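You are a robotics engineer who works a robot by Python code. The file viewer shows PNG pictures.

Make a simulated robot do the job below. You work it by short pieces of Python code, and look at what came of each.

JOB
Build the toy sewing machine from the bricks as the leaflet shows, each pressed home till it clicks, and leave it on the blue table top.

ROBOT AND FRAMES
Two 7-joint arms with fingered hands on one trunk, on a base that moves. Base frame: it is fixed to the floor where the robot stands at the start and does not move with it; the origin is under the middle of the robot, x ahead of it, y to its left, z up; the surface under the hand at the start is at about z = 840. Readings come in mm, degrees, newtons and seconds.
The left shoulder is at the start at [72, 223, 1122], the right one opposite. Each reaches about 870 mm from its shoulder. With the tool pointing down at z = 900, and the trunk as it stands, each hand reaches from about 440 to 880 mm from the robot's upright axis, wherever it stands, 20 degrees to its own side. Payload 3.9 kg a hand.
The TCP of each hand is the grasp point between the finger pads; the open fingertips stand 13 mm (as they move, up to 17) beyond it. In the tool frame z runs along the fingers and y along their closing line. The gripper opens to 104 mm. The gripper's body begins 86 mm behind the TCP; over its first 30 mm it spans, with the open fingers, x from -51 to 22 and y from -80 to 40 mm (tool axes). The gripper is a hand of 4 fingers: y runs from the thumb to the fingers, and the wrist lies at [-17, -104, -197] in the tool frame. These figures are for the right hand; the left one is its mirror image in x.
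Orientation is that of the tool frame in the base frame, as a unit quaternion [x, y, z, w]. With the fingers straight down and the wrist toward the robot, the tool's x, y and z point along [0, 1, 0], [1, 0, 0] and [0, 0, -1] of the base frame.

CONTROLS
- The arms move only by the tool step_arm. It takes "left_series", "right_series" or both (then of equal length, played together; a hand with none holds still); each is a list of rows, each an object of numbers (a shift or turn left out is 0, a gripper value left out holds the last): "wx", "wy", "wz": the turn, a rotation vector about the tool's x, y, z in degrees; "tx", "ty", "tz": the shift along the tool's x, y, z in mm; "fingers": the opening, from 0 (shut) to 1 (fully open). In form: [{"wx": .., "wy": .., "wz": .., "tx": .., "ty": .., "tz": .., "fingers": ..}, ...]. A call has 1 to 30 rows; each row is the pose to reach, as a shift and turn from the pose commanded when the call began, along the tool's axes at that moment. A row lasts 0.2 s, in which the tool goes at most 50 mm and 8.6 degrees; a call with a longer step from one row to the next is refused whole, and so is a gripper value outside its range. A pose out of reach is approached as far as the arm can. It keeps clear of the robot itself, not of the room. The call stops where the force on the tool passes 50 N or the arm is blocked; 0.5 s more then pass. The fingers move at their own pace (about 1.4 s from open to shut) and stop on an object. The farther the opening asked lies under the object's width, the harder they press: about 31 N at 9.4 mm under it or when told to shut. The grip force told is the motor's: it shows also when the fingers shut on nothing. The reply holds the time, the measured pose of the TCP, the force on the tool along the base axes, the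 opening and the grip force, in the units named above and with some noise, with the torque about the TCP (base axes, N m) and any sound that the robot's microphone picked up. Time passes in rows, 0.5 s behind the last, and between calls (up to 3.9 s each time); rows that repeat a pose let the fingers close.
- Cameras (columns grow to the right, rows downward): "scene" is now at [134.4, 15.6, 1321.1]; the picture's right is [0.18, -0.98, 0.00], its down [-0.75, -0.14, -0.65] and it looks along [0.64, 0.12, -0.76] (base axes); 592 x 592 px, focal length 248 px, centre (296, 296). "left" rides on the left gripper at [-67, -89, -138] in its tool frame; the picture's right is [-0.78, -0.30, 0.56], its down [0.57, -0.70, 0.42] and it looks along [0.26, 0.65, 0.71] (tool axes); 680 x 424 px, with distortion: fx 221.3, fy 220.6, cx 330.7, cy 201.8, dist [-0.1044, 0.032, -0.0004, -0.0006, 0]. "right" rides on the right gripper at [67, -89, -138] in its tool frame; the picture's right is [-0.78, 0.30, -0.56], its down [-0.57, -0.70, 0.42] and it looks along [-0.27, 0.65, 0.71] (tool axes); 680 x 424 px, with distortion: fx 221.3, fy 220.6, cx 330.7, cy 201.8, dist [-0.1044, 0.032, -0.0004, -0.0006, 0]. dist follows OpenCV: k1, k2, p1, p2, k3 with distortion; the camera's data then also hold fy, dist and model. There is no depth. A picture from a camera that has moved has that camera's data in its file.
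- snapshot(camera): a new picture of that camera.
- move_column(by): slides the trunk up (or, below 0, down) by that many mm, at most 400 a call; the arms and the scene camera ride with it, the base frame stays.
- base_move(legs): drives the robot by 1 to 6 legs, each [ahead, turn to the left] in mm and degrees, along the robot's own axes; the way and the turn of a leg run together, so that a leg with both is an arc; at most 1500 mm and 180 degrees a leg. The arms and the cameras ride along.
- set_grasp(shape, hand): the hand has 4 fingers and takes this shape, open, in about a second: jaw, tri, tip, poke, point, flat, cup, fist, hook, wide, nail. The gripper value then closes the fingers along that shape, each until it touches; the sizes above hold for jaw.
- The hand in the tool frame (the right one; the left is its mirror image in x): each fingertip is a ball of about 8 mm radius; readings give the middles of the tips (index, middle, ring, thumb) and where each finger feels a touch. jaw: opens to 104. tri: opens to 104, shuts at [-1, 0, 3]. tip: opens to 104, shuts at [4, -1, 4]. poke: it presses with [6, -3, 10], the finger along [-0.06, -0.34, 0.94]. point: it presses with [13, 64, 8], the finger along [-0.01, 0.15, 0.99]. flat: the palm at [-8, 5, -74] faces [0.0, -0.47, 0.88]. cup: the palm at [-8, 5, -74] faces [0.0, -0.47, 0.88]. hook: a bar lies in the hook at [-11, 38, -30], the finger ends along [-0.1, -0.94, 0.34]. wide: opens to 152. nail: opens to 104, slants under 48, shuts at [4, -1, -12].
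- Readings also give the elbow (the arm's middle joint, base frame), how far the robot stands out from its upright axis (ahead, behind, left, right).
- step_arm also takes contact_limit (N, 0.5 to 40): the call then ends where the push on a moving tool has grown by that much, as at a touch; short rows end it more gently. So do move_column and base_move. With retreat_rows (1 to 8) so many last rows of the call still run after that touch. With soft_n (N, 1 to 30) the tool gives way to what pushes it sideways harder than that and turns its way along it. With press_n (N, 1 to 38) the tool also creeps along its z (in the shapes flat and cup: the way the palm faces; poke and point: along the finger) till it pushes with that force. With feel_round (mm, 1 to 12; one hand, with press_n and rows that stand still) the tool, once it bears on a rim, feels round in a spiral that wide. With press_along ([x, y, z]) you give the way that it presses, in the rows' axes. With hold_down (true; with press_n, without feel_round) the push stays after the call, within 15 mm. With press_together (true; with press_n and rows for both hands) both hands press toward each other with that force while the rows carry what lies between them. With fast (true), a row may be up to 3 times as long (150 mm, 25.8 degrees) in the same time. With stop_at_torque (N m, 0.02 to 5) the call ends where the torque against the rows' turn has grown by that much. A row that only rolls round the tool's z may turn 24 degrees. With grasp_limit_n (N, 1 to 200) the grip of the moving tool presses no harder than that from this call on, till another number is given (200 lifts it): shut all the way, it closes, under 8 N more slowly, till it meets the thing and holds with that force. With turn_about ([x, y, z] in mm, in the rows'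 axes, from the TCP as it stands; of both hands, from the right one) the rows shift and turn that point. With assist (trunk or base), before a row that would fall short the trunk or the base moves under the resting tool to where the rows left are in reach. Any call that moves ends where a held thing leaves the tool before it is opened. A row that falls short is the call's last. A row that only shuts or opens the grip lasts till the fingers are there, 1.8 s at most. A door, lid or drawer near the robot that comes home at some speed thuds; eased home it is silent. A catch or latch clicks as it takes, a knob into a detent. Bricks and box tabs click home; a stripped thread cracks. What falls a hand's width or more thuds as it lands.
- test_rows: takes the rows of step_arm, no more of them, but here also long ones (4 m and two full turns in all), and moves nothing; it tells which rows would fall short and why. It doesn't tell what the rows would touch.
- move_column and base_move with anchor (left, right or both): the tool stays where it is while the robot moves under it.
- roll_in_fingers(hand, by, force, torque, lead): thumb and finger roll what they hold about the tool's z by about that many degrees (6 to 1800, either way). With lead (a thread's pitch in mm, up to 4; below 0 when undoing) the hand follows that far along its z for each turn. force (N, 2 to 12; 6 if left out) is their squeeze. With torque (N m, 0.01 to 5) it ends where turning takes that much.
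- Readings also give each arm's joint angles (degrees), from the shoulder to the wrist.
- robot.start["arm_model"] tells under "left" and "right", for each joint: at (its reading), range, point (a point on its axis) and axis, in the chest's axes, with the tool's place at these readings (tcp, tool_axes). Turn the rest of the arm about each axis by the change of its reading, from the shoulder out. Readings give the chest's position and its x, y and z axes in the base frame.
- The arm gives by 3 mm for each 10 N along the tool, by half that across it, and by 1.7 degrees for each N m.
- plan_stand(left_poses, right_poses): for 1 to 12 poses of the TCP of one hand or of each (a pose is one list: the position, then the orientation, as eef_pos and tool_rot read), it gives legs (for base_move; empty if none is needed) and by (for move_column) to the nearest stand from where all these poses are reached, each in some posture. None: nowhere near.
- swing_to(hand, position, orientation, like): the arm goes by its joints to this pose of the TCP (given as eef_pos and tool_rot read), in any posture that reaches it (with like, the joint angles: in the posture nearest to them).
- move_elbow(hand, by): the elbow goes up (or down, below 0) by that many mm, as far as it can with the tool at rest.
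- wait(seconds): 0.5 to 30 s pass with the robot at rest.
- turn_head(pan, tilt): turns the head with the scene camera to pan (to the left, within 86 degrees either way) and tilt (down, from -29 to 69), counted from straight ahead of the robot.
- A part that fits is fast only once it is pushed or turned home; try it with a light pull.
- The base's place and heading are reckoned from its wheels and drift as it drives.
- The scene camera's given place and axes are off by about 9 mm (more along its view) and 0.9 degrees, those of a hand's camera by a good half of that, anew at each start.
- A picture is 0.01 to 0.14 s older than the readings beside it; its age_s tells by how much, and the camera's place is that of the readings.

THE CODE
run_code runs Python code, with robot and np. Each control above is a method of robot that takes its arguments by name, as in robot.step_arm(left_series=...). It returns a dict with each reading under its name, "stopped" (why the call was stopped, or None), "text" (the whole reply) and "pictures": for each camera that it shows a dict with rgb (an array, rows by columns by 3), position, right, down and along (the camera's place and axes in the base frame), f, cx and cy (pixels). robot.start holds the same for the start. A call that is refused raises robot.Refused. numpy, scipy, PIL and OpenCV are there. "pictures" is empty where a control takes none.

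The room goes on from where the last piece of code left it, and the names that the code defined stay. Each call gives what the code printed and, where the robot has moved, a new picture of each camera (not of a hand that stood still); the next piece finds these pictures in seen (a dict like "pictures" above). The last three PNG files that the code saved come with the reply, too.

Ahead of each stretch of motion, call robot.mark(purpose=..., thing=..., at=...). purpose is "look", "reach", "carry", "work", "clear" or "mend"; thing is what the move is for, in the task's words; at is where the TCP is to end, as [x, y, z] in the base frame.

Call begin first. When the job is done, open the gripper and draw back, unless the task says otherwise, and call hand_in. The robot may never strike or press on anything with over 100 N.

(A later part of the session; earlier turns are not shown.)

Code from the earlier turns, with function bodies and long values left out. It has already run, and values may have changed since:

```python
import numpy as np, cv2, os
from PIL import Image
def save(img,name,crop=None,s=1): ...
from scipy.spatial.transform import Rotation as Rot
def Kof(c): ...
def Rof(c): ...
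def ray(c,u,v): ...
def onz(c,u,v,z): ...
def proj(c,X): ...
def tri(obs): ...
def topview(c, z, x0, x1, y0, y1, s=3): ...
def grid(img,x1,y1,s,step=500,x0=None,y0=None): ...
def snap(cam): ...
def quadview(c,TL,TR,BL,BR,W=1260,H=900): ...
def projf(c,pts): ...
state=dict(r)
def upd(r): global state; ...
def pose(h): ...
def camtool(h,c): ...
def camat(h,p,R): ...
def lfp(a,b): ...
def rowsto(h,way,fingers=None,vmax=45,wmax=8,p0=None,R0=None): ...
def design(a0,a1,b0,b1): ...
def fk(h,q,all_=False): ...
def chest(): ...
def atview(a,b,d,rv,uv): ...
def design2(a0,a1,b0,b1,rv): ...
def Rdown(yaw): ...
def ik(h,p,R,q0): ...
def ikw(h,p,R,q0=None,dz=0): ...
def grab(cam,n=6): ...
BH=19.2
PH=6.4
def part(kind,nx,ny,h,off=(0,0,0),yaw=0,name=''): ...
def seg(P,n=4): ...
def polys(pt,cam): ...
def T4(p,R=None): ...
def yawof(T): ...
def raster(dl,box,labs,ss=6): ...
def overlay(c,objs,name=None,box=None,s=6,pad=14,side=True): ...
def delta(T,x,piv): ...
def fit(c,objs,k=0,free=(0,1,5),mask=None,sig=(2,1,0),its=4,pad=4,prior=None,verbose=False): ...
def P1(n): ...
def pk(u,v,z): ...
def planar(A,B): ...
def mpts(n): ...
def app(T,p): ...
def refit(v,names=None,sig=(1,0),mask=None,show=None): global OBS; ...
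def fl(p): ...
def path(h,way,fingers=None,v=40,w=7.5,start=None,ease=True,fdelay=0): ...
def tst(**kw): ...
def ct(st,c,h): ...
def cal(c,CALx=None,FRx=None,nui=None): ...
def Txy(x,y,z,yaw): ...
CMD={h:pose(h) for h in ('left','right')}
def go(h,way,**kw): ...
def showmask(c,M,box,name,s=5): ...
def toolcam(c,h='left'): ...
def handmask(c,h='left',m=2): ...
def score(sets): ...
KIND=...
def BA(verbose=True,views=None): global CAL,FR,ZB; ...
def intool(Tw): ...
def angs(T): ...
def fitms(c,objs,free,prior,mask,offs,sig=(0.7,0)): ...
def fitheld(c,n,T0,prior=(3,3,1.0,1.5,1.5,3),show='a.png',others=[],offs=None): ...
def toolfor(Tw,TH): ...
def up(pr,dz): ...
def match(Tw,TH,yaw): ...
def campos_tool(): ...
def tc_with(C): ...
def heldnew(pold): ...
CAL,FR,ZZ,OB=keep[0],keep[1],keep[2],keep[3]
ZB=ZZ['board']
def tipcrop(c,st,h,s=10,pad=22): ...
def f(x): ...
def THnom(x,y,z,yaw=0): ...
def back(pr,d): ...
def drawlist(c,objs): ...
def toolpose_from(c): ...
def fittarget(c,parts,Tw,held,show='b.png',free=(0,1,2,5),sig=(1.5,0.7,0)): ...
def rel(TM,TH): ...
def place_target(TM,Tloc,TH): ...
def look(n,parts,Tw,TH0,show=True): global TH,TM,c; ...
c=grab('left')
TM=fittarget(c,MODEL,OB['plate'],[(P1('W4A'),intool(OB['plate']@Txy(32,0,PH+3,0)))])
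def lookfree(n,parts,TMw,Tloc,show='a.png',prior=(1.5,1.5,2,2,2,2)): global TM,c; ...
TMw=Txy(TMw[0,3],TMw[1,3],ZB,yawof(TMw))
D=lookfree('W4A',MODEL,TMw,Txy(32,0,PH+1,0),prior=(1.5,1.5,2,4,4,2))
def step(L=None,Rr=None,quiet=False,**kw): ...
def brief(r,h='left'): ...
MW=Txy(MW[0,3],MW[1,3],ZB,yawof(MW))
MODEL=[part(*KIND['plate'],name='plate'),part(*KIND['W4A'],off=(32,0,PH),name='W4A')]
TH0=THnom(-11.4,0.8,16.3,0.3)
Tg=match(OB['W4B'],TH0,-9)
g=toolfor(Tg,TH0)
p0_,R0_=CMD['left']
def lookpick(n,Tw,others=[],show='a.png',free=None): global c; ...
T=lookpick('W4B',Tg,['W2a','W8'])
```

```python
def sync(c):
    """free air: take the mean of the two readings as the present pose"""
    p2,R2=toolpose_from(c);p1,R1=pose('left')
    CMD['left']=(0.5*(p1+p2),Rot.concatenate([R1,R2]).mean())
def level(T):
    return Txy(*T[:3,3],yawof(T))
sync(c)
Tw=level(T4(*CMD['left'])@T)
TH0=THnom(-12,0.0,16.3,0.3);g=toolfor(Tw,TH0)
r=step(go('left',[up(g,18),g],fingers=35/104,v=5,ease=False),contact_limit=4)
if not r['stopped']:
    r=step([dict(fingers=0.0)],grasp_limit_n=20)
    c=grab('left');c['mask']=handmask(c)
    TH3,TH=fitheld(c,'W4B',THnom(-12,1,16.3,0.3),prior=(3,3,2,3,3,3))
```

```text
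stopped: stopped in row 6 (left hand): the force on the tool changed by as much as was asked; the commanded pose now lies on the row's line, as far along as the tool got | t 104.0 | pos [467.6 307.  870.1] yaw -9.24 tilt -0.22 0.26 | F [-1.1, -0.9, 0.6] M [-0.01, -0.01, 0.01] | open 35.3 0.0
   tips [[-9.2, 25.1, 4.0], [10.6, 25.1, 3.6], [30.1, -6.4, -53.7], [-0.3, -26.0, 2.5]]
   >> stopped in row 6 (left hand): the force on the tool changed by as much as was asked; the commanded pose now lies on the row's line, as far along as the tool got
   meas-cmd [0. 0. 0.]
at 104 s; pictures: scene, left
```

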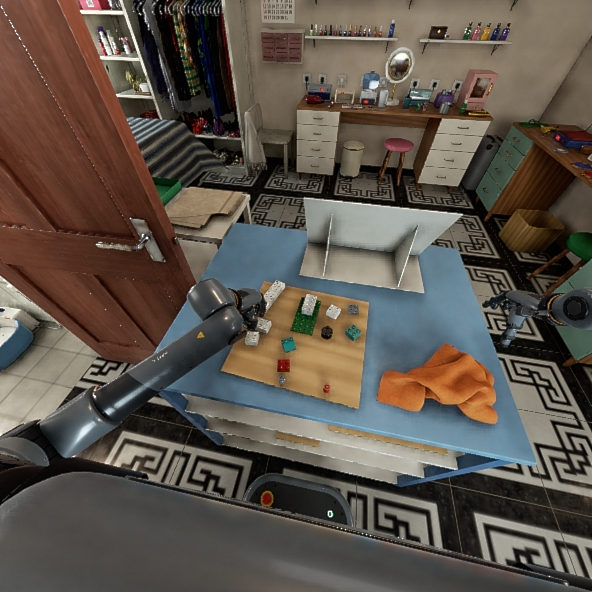

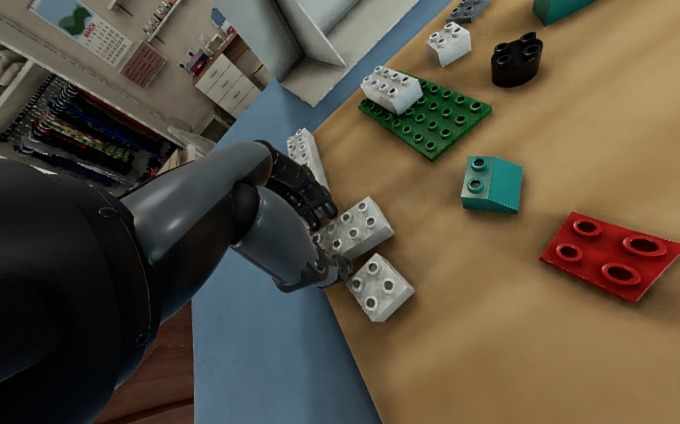

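```python
T=lookpick('W4B',Tw,['W2a','W8'],show=None);tc=toolcam(c);sync(c)
L=[(P1('W4B'),T)]
for n in ('W2a','W8'):
    T0=T@np.linalg.inv(Tg)@OB[n];T2,info=fit(tc,[(P1(n),T0),(P1('W4B'),T)],free=(0,1,5),mask=c['mask'],sig=(1,0));print(n,T2[:3,3],angs(T2),info['moved']);L.append((P1(n),T2))
    print(app(T2,[[sx*KIND[n][1]*8,sy*16,BH] for sx in(-1,1) for sy in (-1,1)]))
overlay(tc,L,'a.png',box=(270,120,430,330),s=5);
```

```text
pick W4B [-12.34   0.29  25.26] [0.26 0.22 0.09] vs [-11.11  -0.77  25.29] [0.26 0.22 0.09] sd [0.04 0.09 0.12 0.09] 13.9
W2a [-16.9 -49.1  25.1] [ 0.4  0.  74.7] [ 0.3 -0.1  0.   0.   0.  -0.1]
[[-36.6 -60.3   5.9]
 [ -5.8 -68.7   5.7]
 [-28.2 -29.4   6. ]
 [  2.7 -37.8   5.8]]
W8 [  3.1 107.6  25.7] [ 0.4 -0.  96.2] [0.4 3.3 0.  0.  0.  0.7]
[[ -5.9  42.3   6.2]
 [ 25.9  45.7   6.1]
 [-19.7 169.5   6.8]
 [ 12.1 173.    6.7]]
at 104 s; pictures: a.png
```

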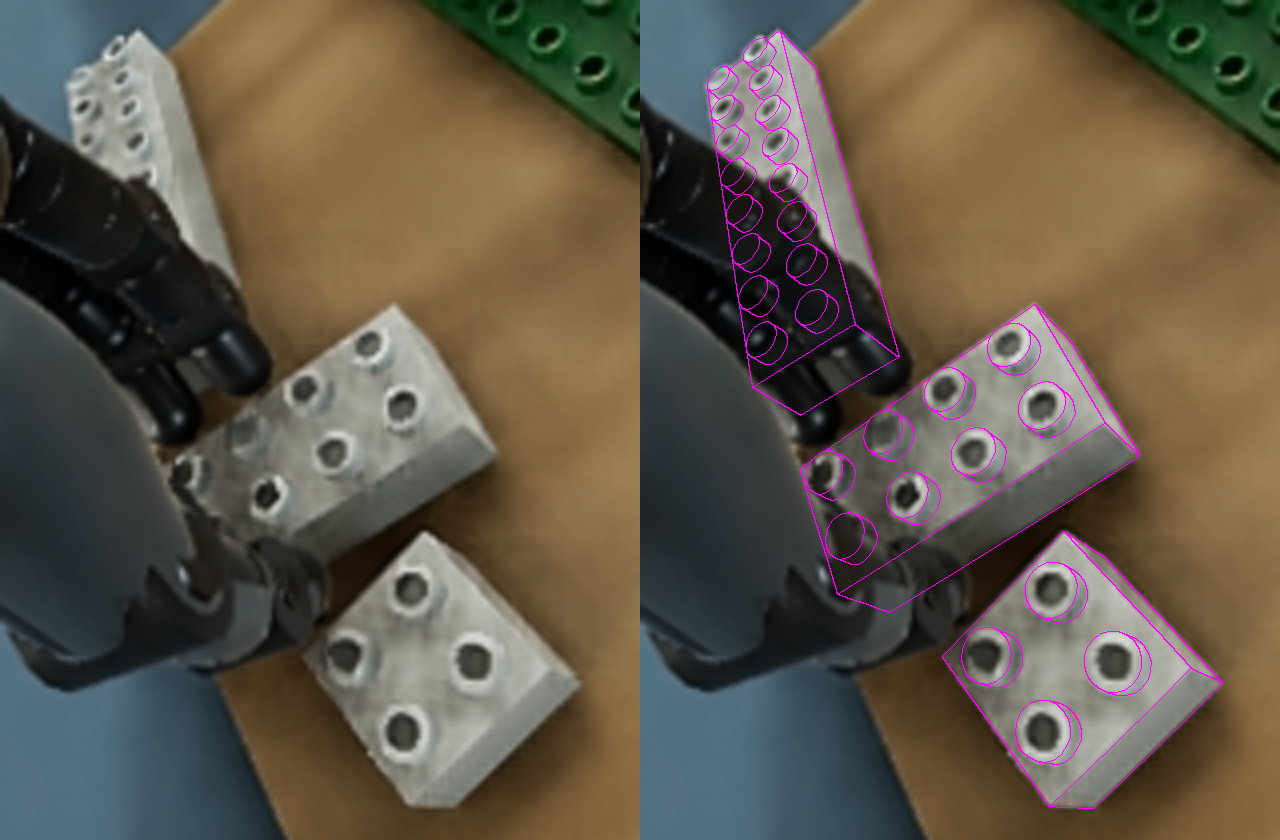

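```python
Tw=level(T4(*CMD['left'])@T)
TH0=THnom(-12,0.8,16.3,0.3);g=toolfor(Tw,TH0)
r=step([dict(fingers=56/104)])
rows=go('left',[up(g,7),g],fingers=35/104,v=3,ease=False)
r=step([dict(fingers=35/104)]+rows,contact_limit=5)
T=lookpick('W4B',Tw,[],show=None);tc=toolcam(c);sync(c)
L=[(P1('W4B'),T)]
for n,d in (('W2a',-8),('W8',9)):
    T0=T@np.linalg.inv(Tg)@OB[n];T0[1,3]+=d;T2,info=fitms(tc,[(P1(n),T0),(P1('W4B'),T)],(0,1,5),(9,9,1,1,1,9),c['mask'],[(0,k,0,0,0,0) for k in(-6,-3,0,3,6)],sig=(2,1,0));print(n,T2[:3,3],angs(T2),info['rms']);L.append((P1(n),T2))
overlay(tc,L,'a.png',box=(270,110,440,350),s=4);
```

```text
stopped: None | t 104.9 | pos [467.8 307.  870.3] yaw -9.24 tilt -0.22 0.26 | F [-0.4, -0.5, 0.5] M [0.04, 0.02, -0.04] | open 54.4 0.0
   tips [[-10.0, 35.4, 3.9], [10.8, 34.8, 3.8], [30.1, -6.4, -53.7], [-0.7, -36.6, 3.1]]
   >> left_mean force: [-0.22, 0.01, 0.15]
   meas-cmd [0.1 0.4 0.4]
stopped: None | t 106.9 | pos [467.1 305.4 862.8] yaw -9.24 tilt -0.31 0.19 | F [-0.1, -0.1, 0.0] M [0.0, -0.04, 0.0] | open 34.6 0.1
   tips [[-9.0, 26.4, 3.7], [10.8, 25.1, 3.6], [30.1, -6.4, -53.7], [-1.0, -25.9, 2.5]]
   meas-cmd [-0.1 -0.8  1.8]
pick W4B [-11.68   1.66  17.86] [-0.   -0.    1.07] vs [-10.53   0.72  18.21] [-0.  -0.   0.3] sd [0.03 0.07 0.09 0.08] 12.6
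W2a [-17.3 -54.6  17.9] [-0.  -0.  67.1] 13.039830769780599
W8 [  4.6 113.2  17.9] [-0.  -0.  97.5] 16.404371830432897
at 107 s; pictures: scene, left, a.png
```

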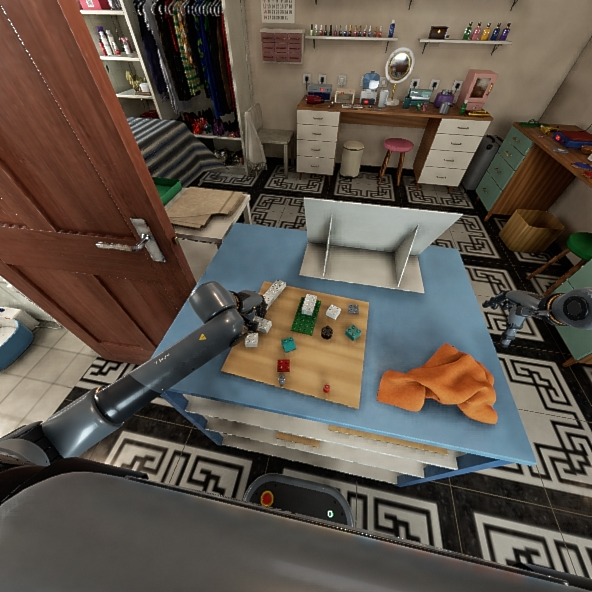

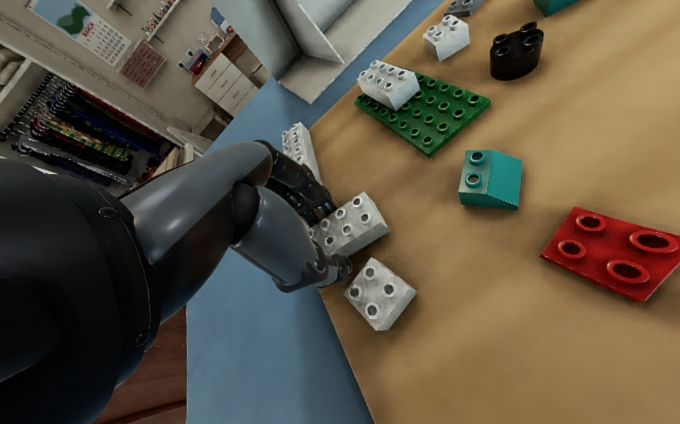

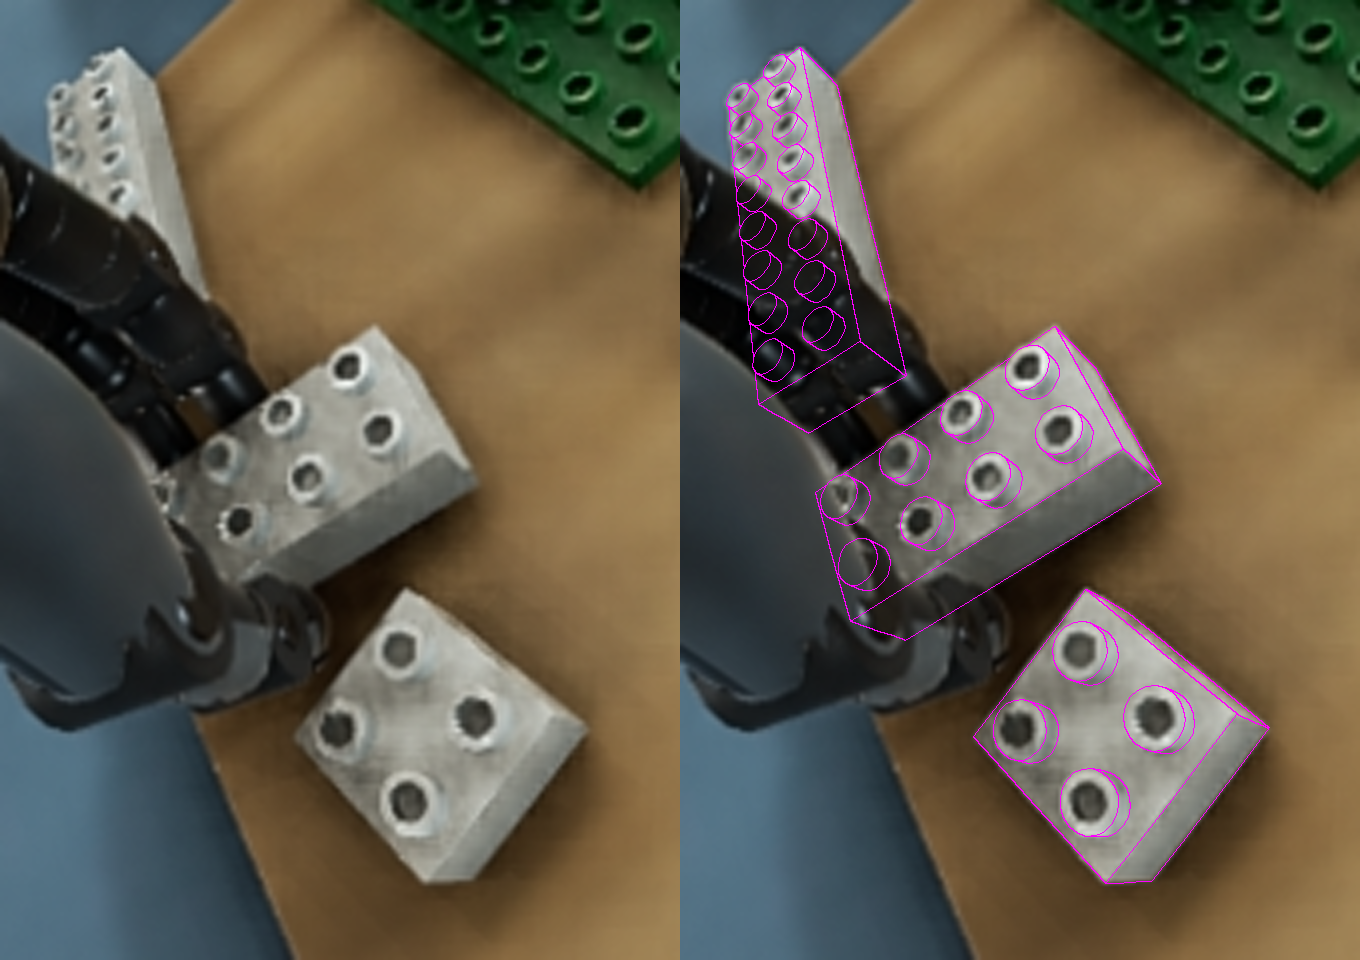

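```python
Tt_=T4(*CMD['left']);OB['W2a']=level(Tt_@L[1][1]);OB['W8']=level(Tt_@L[2][1])
for n in ('W2a','W8'):OB[n][2,3]=ZB
r=step([dict(tz=1.2),dict(tz=1.2,fingers=0.0)],grasp_limit_n=20)
c=grab('left');c['mask']=handmask(c)
TH3,TH=fitheld(c,'W4B',THnom(-11.7,1.3,16.7,0.5),prior=(3,3,2,3,3,3))
```

```text
stopped: None | t 108.3 | pos [467.7 306.8 862. ] yaw -9.24 tilt -0.31 0.19 | F [-0.1, 0.1, -0.4] M [-0.05, 0.02, -0.02] | open 25.8 19.4
   tips [[-8.9, 19.8, 4.5], [11.4, 21.9, 4.2], [30.5, -6.3, -58.9], [-0.4, -21.7, 2.9]]
   >> left_touch: [[-8.9, 16.8, 3.8], [11.1, 16.5, 3.1], -, [-0.5, -15.1, 3.4]]
   meas-cmd [0.7 2.1 0.3]
held3 W4B [-11.51   2.62  16.7 ] [0.   0.   0.41] 12.5
held6 W4B [-11.35   2.6   16.35] [-0.36  0.61  0.38] sd [0.04 0.09 0.13 0.15 0.11 0.1 ] 12.3
at 108 s; pictures: scene, left, a.png
```

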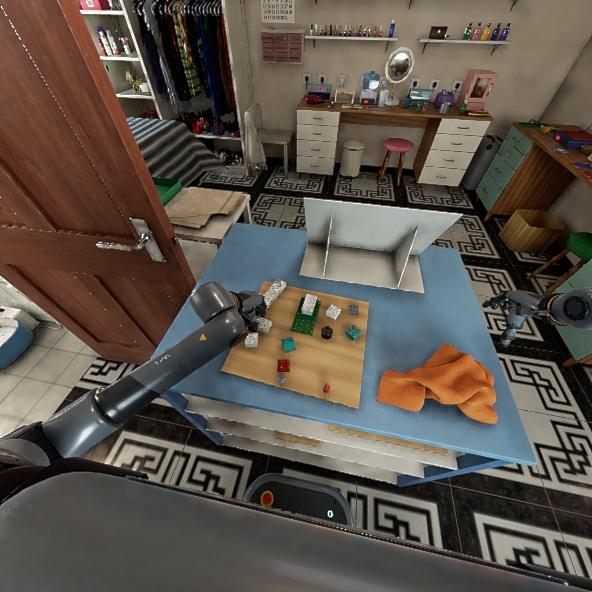

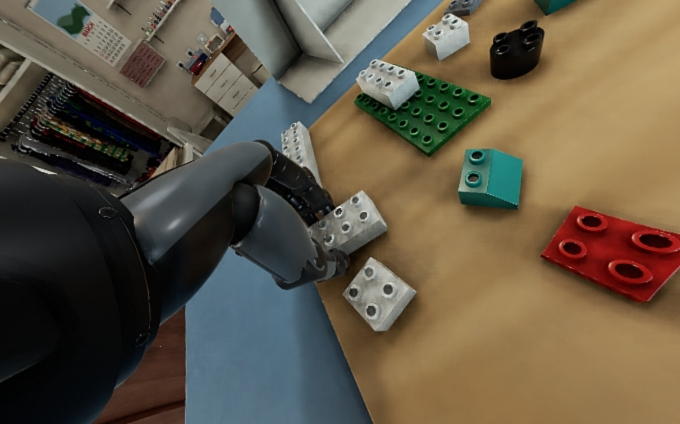

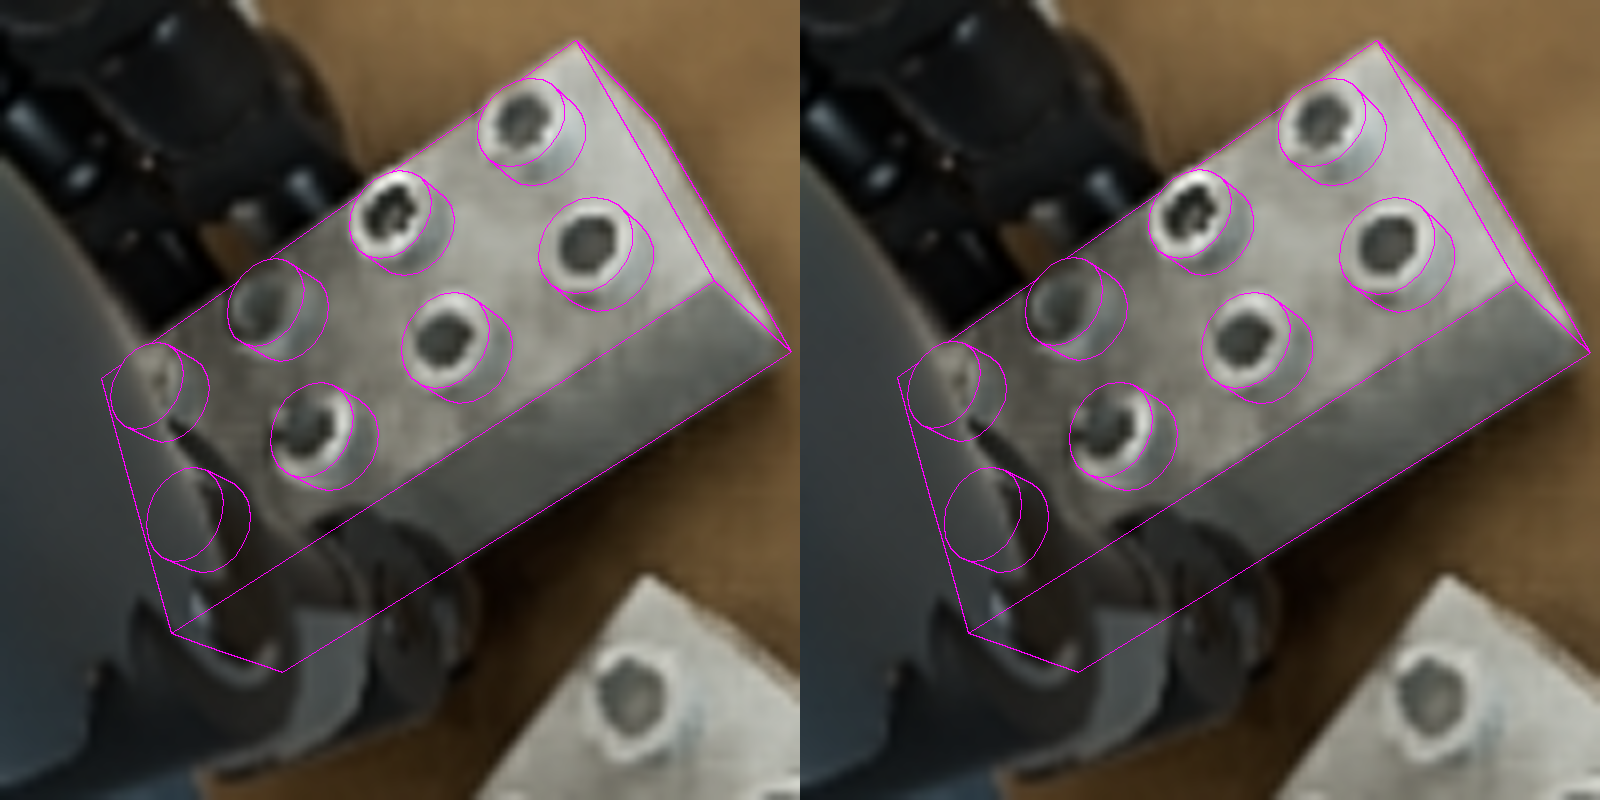

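```python
Tloc=Txy(-32,0,PH,0)
Tt=match(MW@Tloc,TH,-93);tg=toolfor(Tt,TH);hv=toolfor(match(MW@Txy(-36.5,0,PH+9.5,0),TH,-93),TH)
robot.mark(purpose="carry",thing="second white 2x4 brick to the green plate",at=fl(tg[0]))
p0_,R0_=CMD['left']
r=step(go('left',[(p0_+[0,0,34],R0_),up(hv,22),hv],v=26))
def lookplace(n,TH0,MWx,Tloc,show=True,prior=(3,3,1.5,2,2,3)):
    global c,TH,TM,D
    c=grab('left');c['mask']=handmask(c);tc=toolcam(c)
    if abs(state['left_wrist_force'][2])<2: sync(c)
    TM0=np.linalg.inv(T4(0.5*(pose('left')[0]+toolpose_from(c)[0]),Rot.concatenate([pose('left')[1],toolpose_from(c)[1]]).mean()))@MWx
    rnd=n in('gr','rr')
    TH,info=fit(tc,[(P1(n),TH0),(MODEL,TM0)],free=(0,1,2,3,4) if rnd else range(6),mask=c['mask'],sig=(0.7,0),prior=prior,its=6)
    TM,info2=fit(tc,[(MODEL,TM0),(P1(n),TH)],free=(0,1,2,5),mask=c['mask'],sig=(1.5,0.7,0),prior=(5,5,2,.5,.5,3),its=6)
    TH,info=fit(tc,[(P1(n),TH),(MODEL,TM)],free=(0,1,2,3,4) if rnd else range(6),mask=c['mask'],sig=(0,),prior=prior,its=4)
    with np.printoptions(precision=2):
        print('held',TH[:3,3],angs(TH),'sd',info['sd'],round(info['rms'],1));print('model',TM[:3,3],angs(TM),'moved',info2['moved'],round(info2['rms'],1))
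        D=np.linalg.inv(TM@Tloc)@TH;print('OFFSET',D[:3,3],'yaw,pitch,roll',Rot.from_matrix(D[:3,:3]).as_euler('ZYX',degrees=True))
    if show:overlay(tc,[(MODEL,TM),(P1(n),TH)],'a.png',s=7)
    return D
D=lookplace('W4B',TH,MW,Tloc)
```

```text
stopped: None | t 112.0 | pos [507.3 178.7 875.5] yaw -92.87 tilt -0.48 -0.90 | F [-0.2, -0.4, -0.3] M [0.02, -0.01, 0.03] | open 26.0 20.0
   tips [[-8.9, 19.8, 4.5], [11.4, 21.1, 2.6], [30.2, -4.8, -64.3], [-0.4, -21.7, 2.9]]
   >> left_touch: [[-8.6, 16.4, 3.7], [11.1, 16.6, 3.5], -, [0.1, -14.8, 2.7]]
   meas-cmd [ 1.   2.1 -2. ]
held [-11.45   1.99  16.02] [0.27 0.78 0.45] sd [0.03 0.08 0.11 0.14 0.1  0.08] 14.4
model [23.23  6.9  29.  ] [-0.95  0.49  2.86] moved [-0.89  2.38 -0.76  0.    0.    2.26] 11.1
OFFSET [-2.76  2.96  6.94] yaw,pitch,roll [ 2.39 -0.31  1.23]
at 112 s; pictures: scene, left, a.png
```

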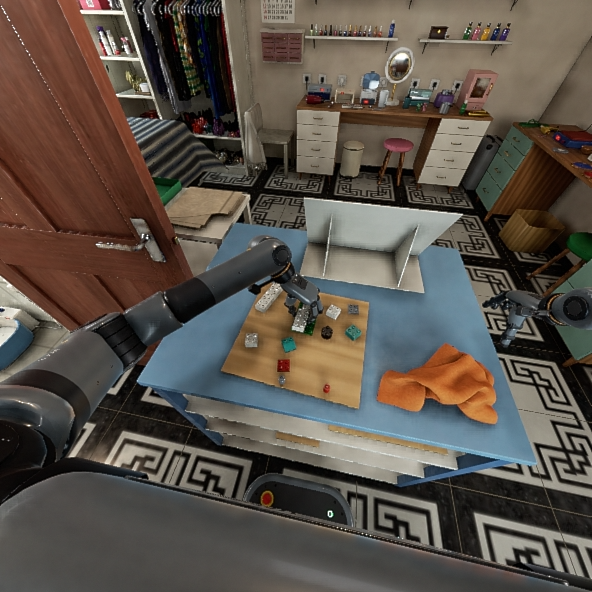

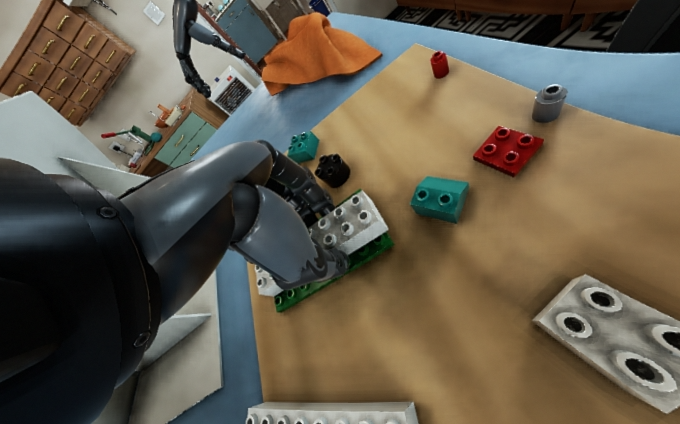

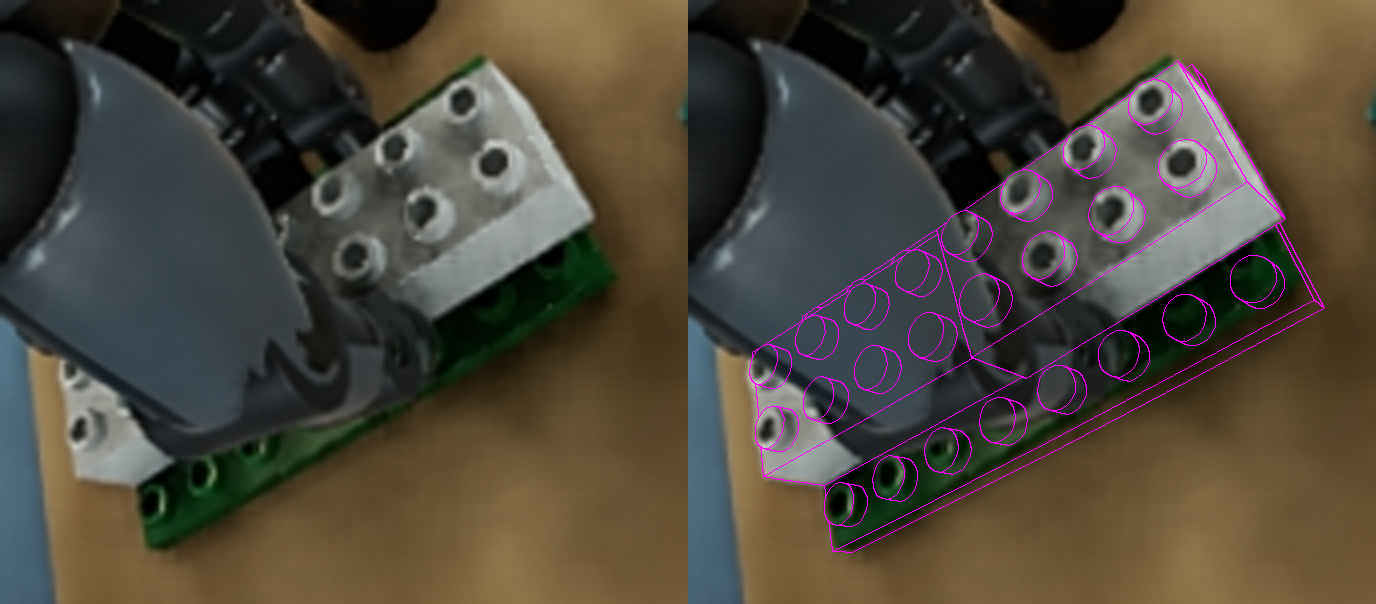

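```python
def zoomgrid(c,box,s=7,stepg=10,name='a.png',gam=0.7):
    a=c['rgb'][box[1]:box[3],box[0]:box[2]].astype(float);a=(255*(a/255)**gam).astype(np.uint8)
    a=cv2.resize(a,None,fx=s,fy=s,interpolation=cv2.INTER_CUBIC)
    for x in range((box[0]//stepg+1)*stepg,box[2],stepg):
        for y in range((box[1]//stepg+1)*stepg,box[3],stepg):
            cv2.circle(a,(int((x-box[0]+.5)*s),int((y-box[1]+.5)*s)),1,(255,255,0),-1)
        cv2.putText(a,str(x),(int((x-box[0])*s)-10,12),0,0.4,(255,255,0),1)
    for y in range((box[1]//stepg+1)*stepg,box[3],stepg):cv2.putText(a,str(y),(0,int((y-box[1]+.5)*s)+4),0,0.4,(255,255,0),1)
    Image.fromarray(a).save(name)
zoomgrid(c,(225,155,405,320),7)
```

```text
at 112 s; pictures: a.png
```

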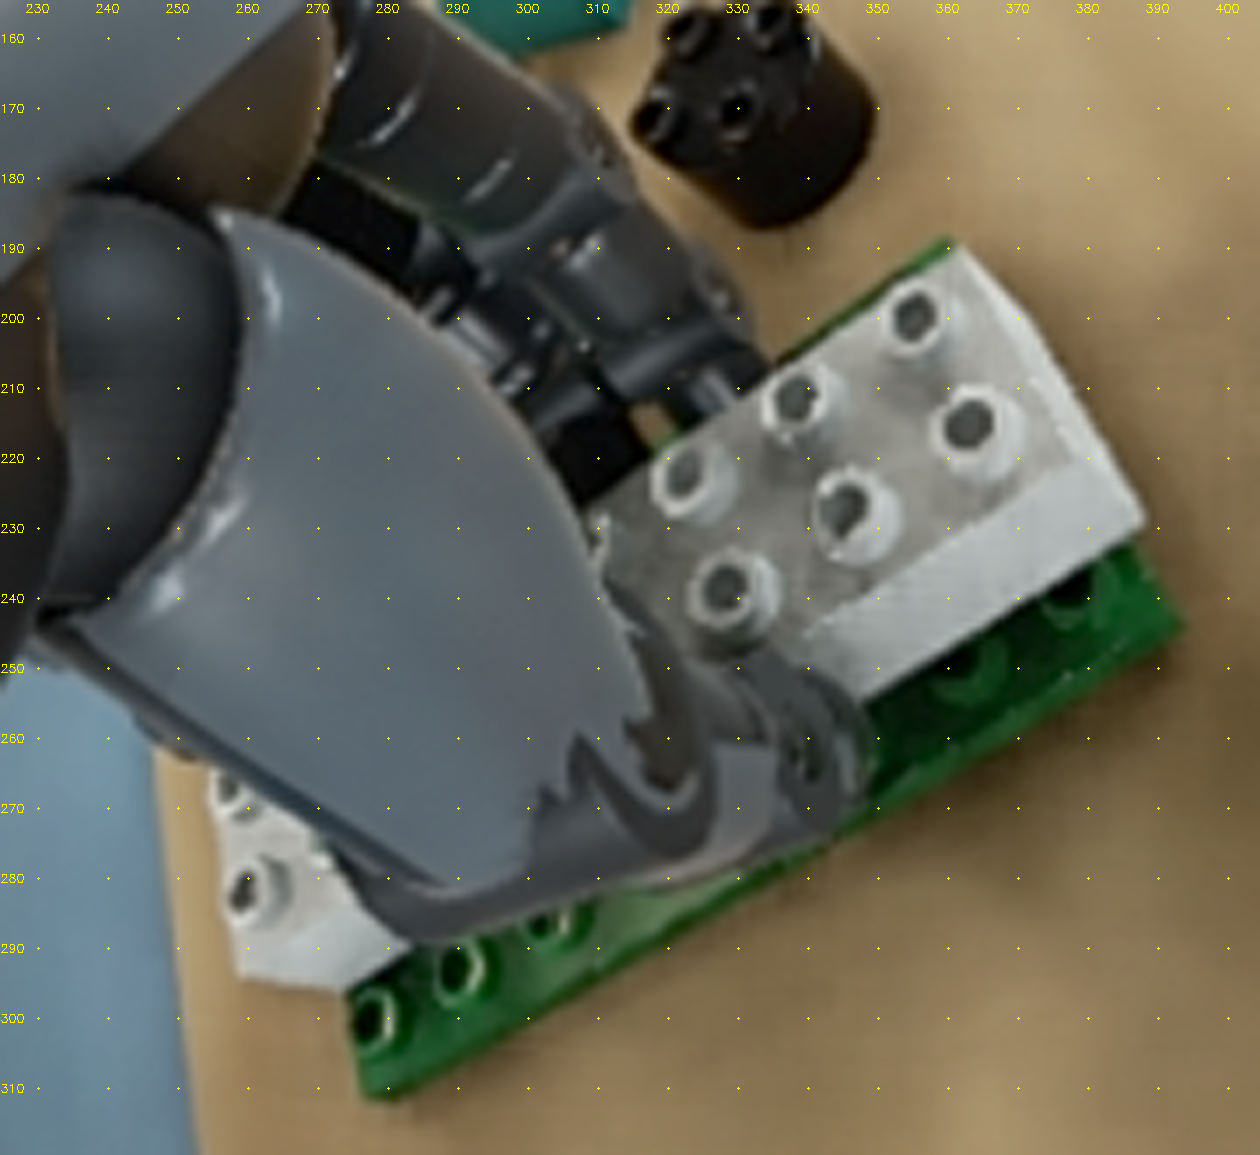

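```python
THP=np.array([(255,184,0),(275,190,.1),(292,205,.25),(304,220,.45),(311,237,.6),(318,243,.75),(326,248,.85),(334,246,.9),(345,252,.95),(350,262,1),(348,270,1),(342,275,.95),(322,282,.85),(312,283,.75),(290,289,.6),(283,289,.6),(271,276,.5),(256,264,.35),(246,259,.3),(230,247,.1)],float)
def handmask(c,h='left',m=2,held=None):
    tc=toolcam(c,h);M=np.zeros(c['rgb'].shape[:2],np.uint8);tips=np.array(state[h+'_fingertips'],float)
    def line(a,ra,b,rb):
        for t in np.linspace(0,1,16):
            q=np.array(a)*(1-t)+np.array(b)*t;cv2.circle(M,(int(round(q[0]*4)),int(round(q[1]*4))),int(round((ra*(1-t)+rb*t+m)*4)),1,-1,8,2)
    uv=projf(tc,tips);d=uv[3]-projf(tc,[-0.4,-21.7,2.9])[0]
    for i in range(3):
        if tips[i,2]>-30:
            k=uv[i]+[-11,-18];line(uv[i],7,k,12);line(k,12,k+[-18,-20],12);line(k+[-18,-20],12,[268-8*i,156+12*i],14)
    cv2.fillPoly(M,[np.array([[250,150],[285,160],[318,200],[305,222],[250,200]])],1)
    if held is not None:
        S_=np.zeros_like(M)
        for lab,u,hull in drawlist(tc,[held]):cv2.fillPoly(S_,[cv2.convexHull(np.round(u).astype(np.int32))],1)
        M[cv2.erode(S_,np.ones((3,3),np.uint8))>0]=0
    Tm=np.zeros_like(M);cv2.fillPoly(Tm,[np.round(THP[:,:2]+THP[:,2:]*d).astype(np.int32)],1)
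    cv2.fillPoly(Tm,[np.array([[0,150],[150,165],[260,138],[280,160],[262,230],[228,250],[160,330],[90,424],[0,424]])],1)
    M|=cv2.dilate(Tm,np.ones((2*m+1,2*m+1),np.uint8))
    return M>0
def lookplace(n,TH0,MWx,Tloc,show=True,prior=(3,3,1.5,2,2,3),new=True):
    global c,TH,TM,D
    if new:c=grab('left')
    tc=toolcam(c);c['mask']=handmask(c,held=(P1(n),TH0))
    if abs(state['left_wrist_force'][2])<2: sync(c)
    TM0=np.linalg.inv(T4(0.5*(pose('left')[0]+toolpose_from(c)[0]),Rot.concatenate([pose('left')[1],toolpose_from(c)[1]]).mean()))@MWx
    rnd=n in('gr','rr');fr=(0,1,2,3,4) if rnd else range(6)
    TH,info=fit(tc,[(P1(n),TH0),(MODEL,TM0)],free=fr,mask=c['mask'],sig=(0.7,0),prior=prior,its=6)
    TM,info2=fitms(tc,[(MODEL,TM0),(P1(n),TH)],(0,1,2,5),(4,4,1.5,.5,.5,1.0),c['mask'],[(0,0,0,0,0,0),(2,0,0,0,0,0),(-2,0,0,0,0,0),(0,2,0,0,0,0),(0,-2,0,0,0,0)],sig=(1,0))
    TM,info2=fit(tc,[(MODEL,TM),(P1(n),TH)],free=(0,1,2,5),mask=c['mask'],sig=(0,),prior=(4,4,1.5,.5,.5,1.0),its=6)
    TH,info=fit(tc,[(P1(n),TH),(MODEL,TM)],free=fr,mask=c['mask'],sig=(0,),prior=prior,its=4)
    with np.printoptions(precision=2):
        print('held',TH[:3,3],angs(TH),'sd',info['sd'],round(info['rms'],1));print('model',TM[:3,3],angs(TM),'vs',TM0[:3,3],angs(TM0)[2].round(2),'sd',info2['sd'],round(info2['rms'],1))
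        D=np.linalg.inv(TM@Tloc)@TH;print('OFFSET',D[:3,3],'yaw,pitch,roll',Rot.from_matrix(D[:3,:3]).as_euler('ZYX',degrees=True))
    if show:overlay(tc,[(MODEL,TM),(P1(n),TH)],'a.png',s=7)
    return D
D=lookplace('W4B',TH,MW,Tloc,new=False)
showmask(c,c['mask'],(225,155,405,320),'b.png',5)
```

```text
held [-11.49   1.81  15.7 ] [0.23 0.86 0.48] sd [0.03 0.07 0.1  0.12 0.1  0.09] 15.5
model [23.69  7.88 28.98] [-0.94  0.5   1.66] vs [24.13  4.51 29.76] 0.6 sd [0.13 0.1  0.14 0.08] 10.8
OFFSET [-3.22  4.83  7.28] yaw,pitch,roll [ 1.17 -0.36  1.18]
at 112 s; pictures: a.png, b.png
```

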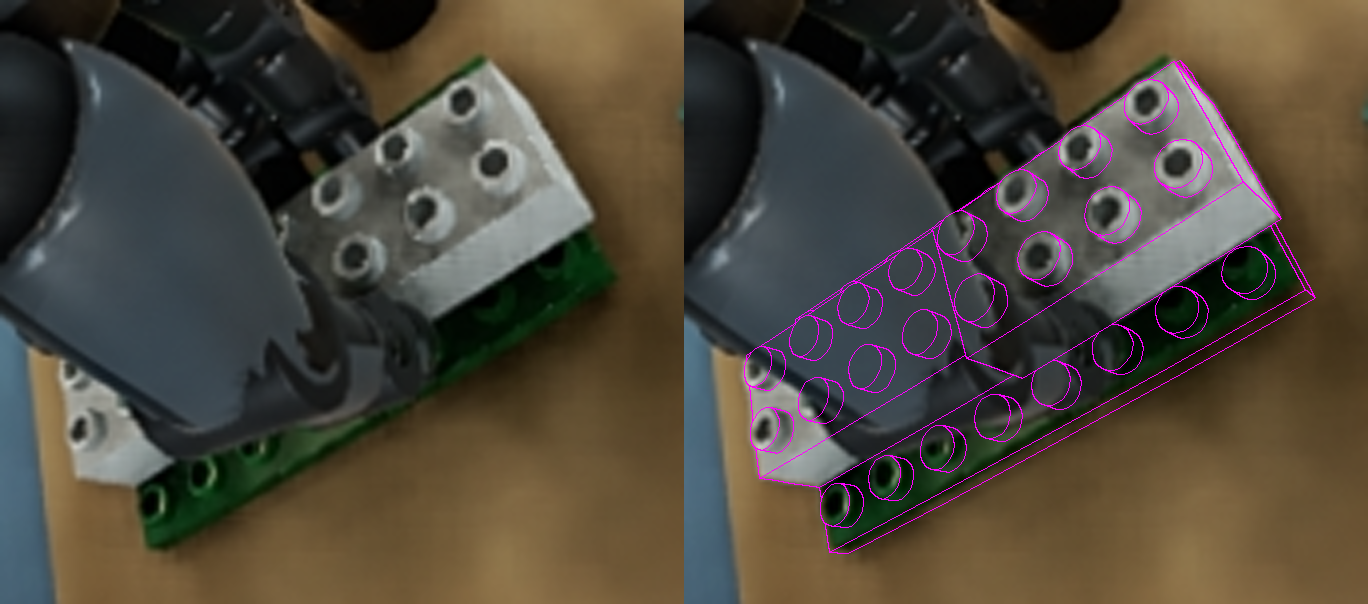

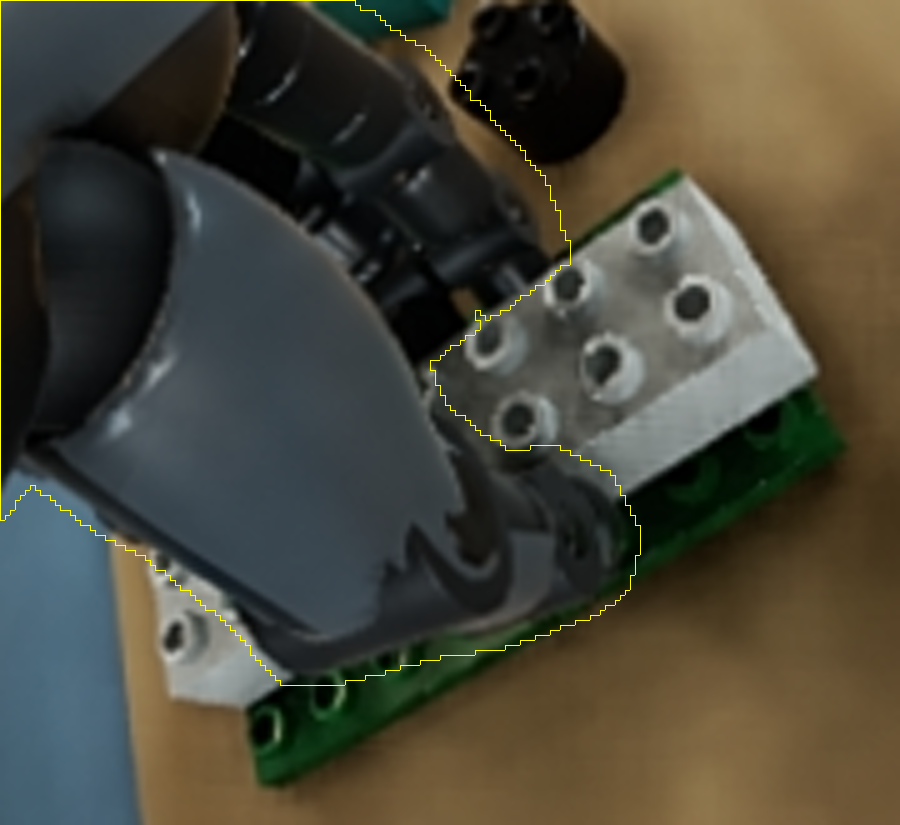

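```python
import inspect
_drawlist=drawlist
MERGE=[False]
def drawlist(c,objs):
    dl=_drawlist(c,objs)
    if MERGE[0]: dl=[((k[0],k[1],'top'),u,h) for k,u,h in dl if k[2] not in('ao','si')]
    return dl
def chroma(c):
    a=c['rgb'].astype(np.float32)+6;s=a.sum(2,keepdims=True);d=dict(c);d['rgb']=a/s*500;return d
def fit2(c,objs,free,prior,mask,offs=((0,0,0,0,0,0),),fine=None):
    MERGE[0]=True
    try: T,info=fitms(chroma(c),objs,free,prior,mask,offs,sig=(2.5,1.2,0))
    finally: MERGE[0]=False
    T2,info2=fit(c,[(objs[0][0],T)]+list(objs[1:]),free=fine or free,mask=mask,sig=(0,),prior=prior,its=8)
    info2['coarse']=T;return T2,info2
def lookplace(n,TH0,MWx,Tloc,show=True,prior=(3,3,1.5,2,2,3),new=True):
    global c,TH,TM,D
    if new:c=grab('left')
    tc=toolcam(c);c['mask']=handmask(c,held=(P1(n),TH0))
    if abs(state['left_wrist_force'][2])<2: sync(c)
    TM0=np.linalg.inv(T4(0.5*(pose('left')[0]+toolpose_from(c)[0]),Rot.concatenate([pose('left')[1],toolpose_from(c)[1]]).mean()))@MWx
    rnd=n in('gr','rr');fr=(0,1,2,3,4) if rnd else range(6)
    TH,info=fit(tc,[(P1(n),TH0),(MODEL,TM0)],free=fr,mask=c['mask'],sig=(0.7,0),prior=prior,its=6)
    TM,info2=fit2(tc,[(MODEL,TM0),(P1(n),TH)],(0,1,2,5),(5,5,1.5,.5,.5,1.5),c['mask'])
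    TH,info=fit(tc,[(P1(n),TH),(MODEL,TM)],free=fr,mask=c['mask'],sig=(0,),prior=prior,its=4)
    with np.printoptions(precision=2):
        print('held',TH[:3,3],angs(TH),'sd',info['sd'],round(info['rms'],1));print('model',TM[:3,3],angs(TM),'coarse',info2['coarse'][:3,3],angs(info2['coarse'])[2].round(2),'guess',TM0[:3,3],angs(TM0)[2].round(2),'sd',info2['sd'],round(info2['rms'],1))
        D=np.linalg.inv(TM@Tloc)@TH;print('OFFSET',D[:3,3],'yaw,pitch,roll',Rot.from_matrix(D[:3,:3]).as_euler('ZYX',degrees=True))
    if show:overlay(tc,[(MODEL,TM),(P1(n),TH)],'a.png',s=7)
    return D
D=lookplace('W4B',TH,MW,Tloc,new=False)
```

```text
held [-11.52   1.63  15.35] [0.08 0.97 0.41] sd [0.04 0.07 0.1  0.1  0.1  0.09] 15.1
model [25.54 10.87 30.52] [-0.93  0.52 -0.32] coarse [25.96 11.62 31.48] -0.24 guess [24.13  4.51 29.76] 0.6 sd [0.12 0.09 0.12 0.05] 11.7
OFFSET [-4.87  9.19  9.25] yaw,pitch,roll [-0.74 -0.45  1.01]
at 112 s; pictures: a.png
```

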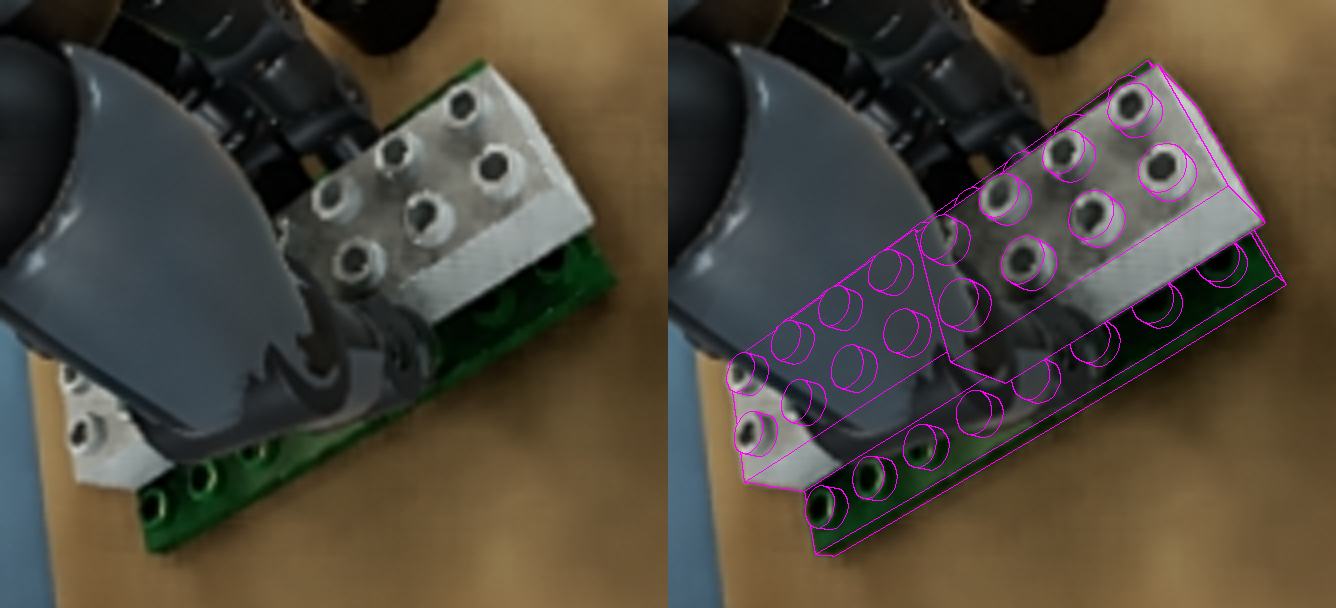

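```python
BIAS=np.array([0.4,-0.2,0.0])
def modelw():
    T=T4(*CMD['left'])@TM;return level(T)
def aim(Tloc,dx=0,dy=0,dz=0):
    return toolfor(modelw()@Tloc@Txy(BIAS[0]+dx,BIAS[1]+dy,dz,0),TH)
MW=modelw()
r=step(go('left',[aim(Tloc,-1.5,0,8),aim(Tloc,-0.8,0,5.8)],v=6,ease=False))
D=lookplace('W4B',TH,MW,Tloc)
```

```text
stopped: None | t 112.9 | pos [510.8 168.5 872.6] yaw -92.40 tilt -1.14 0.14 | F [-0.7, 0.3, 0.1] M [0.0, -0.02, 0.03] | open 26.0 19.5
   tips [[-8.9, 19.8, 4.5], [11.4, 21.1, 2.6], [30.2, -4.8, -64.3], [-0.4, -21.7, 2.9]]
   >> left_touch: [[-9.2, 16.2, 4.0], [12.1, 16.3, 2.8], -, [-0.2, -14.6, 2.5]]
   meas-cmd [-0.9 -0.1  0.8]
held [-11.45   1.81  15.67] [0.02 1.   0.33] sd [0.03 0.06 0.08 0.13 0.1  0.08] 15.0
model [21.32  1.34 26.45] [0.1  1.13 0.35] coarse [22.38  2.55 28.45] 0.0 guess [21.41  1.08 27.47] 0.18 sd [0.08 0.07 0.09 0.05] 11.9
OFFSET [-0.55 -0.65  5.03] yaw,pitch,roll [ 0.02  0.13 -0.08]
at 113 s; pictures: scene, left, a.png
```

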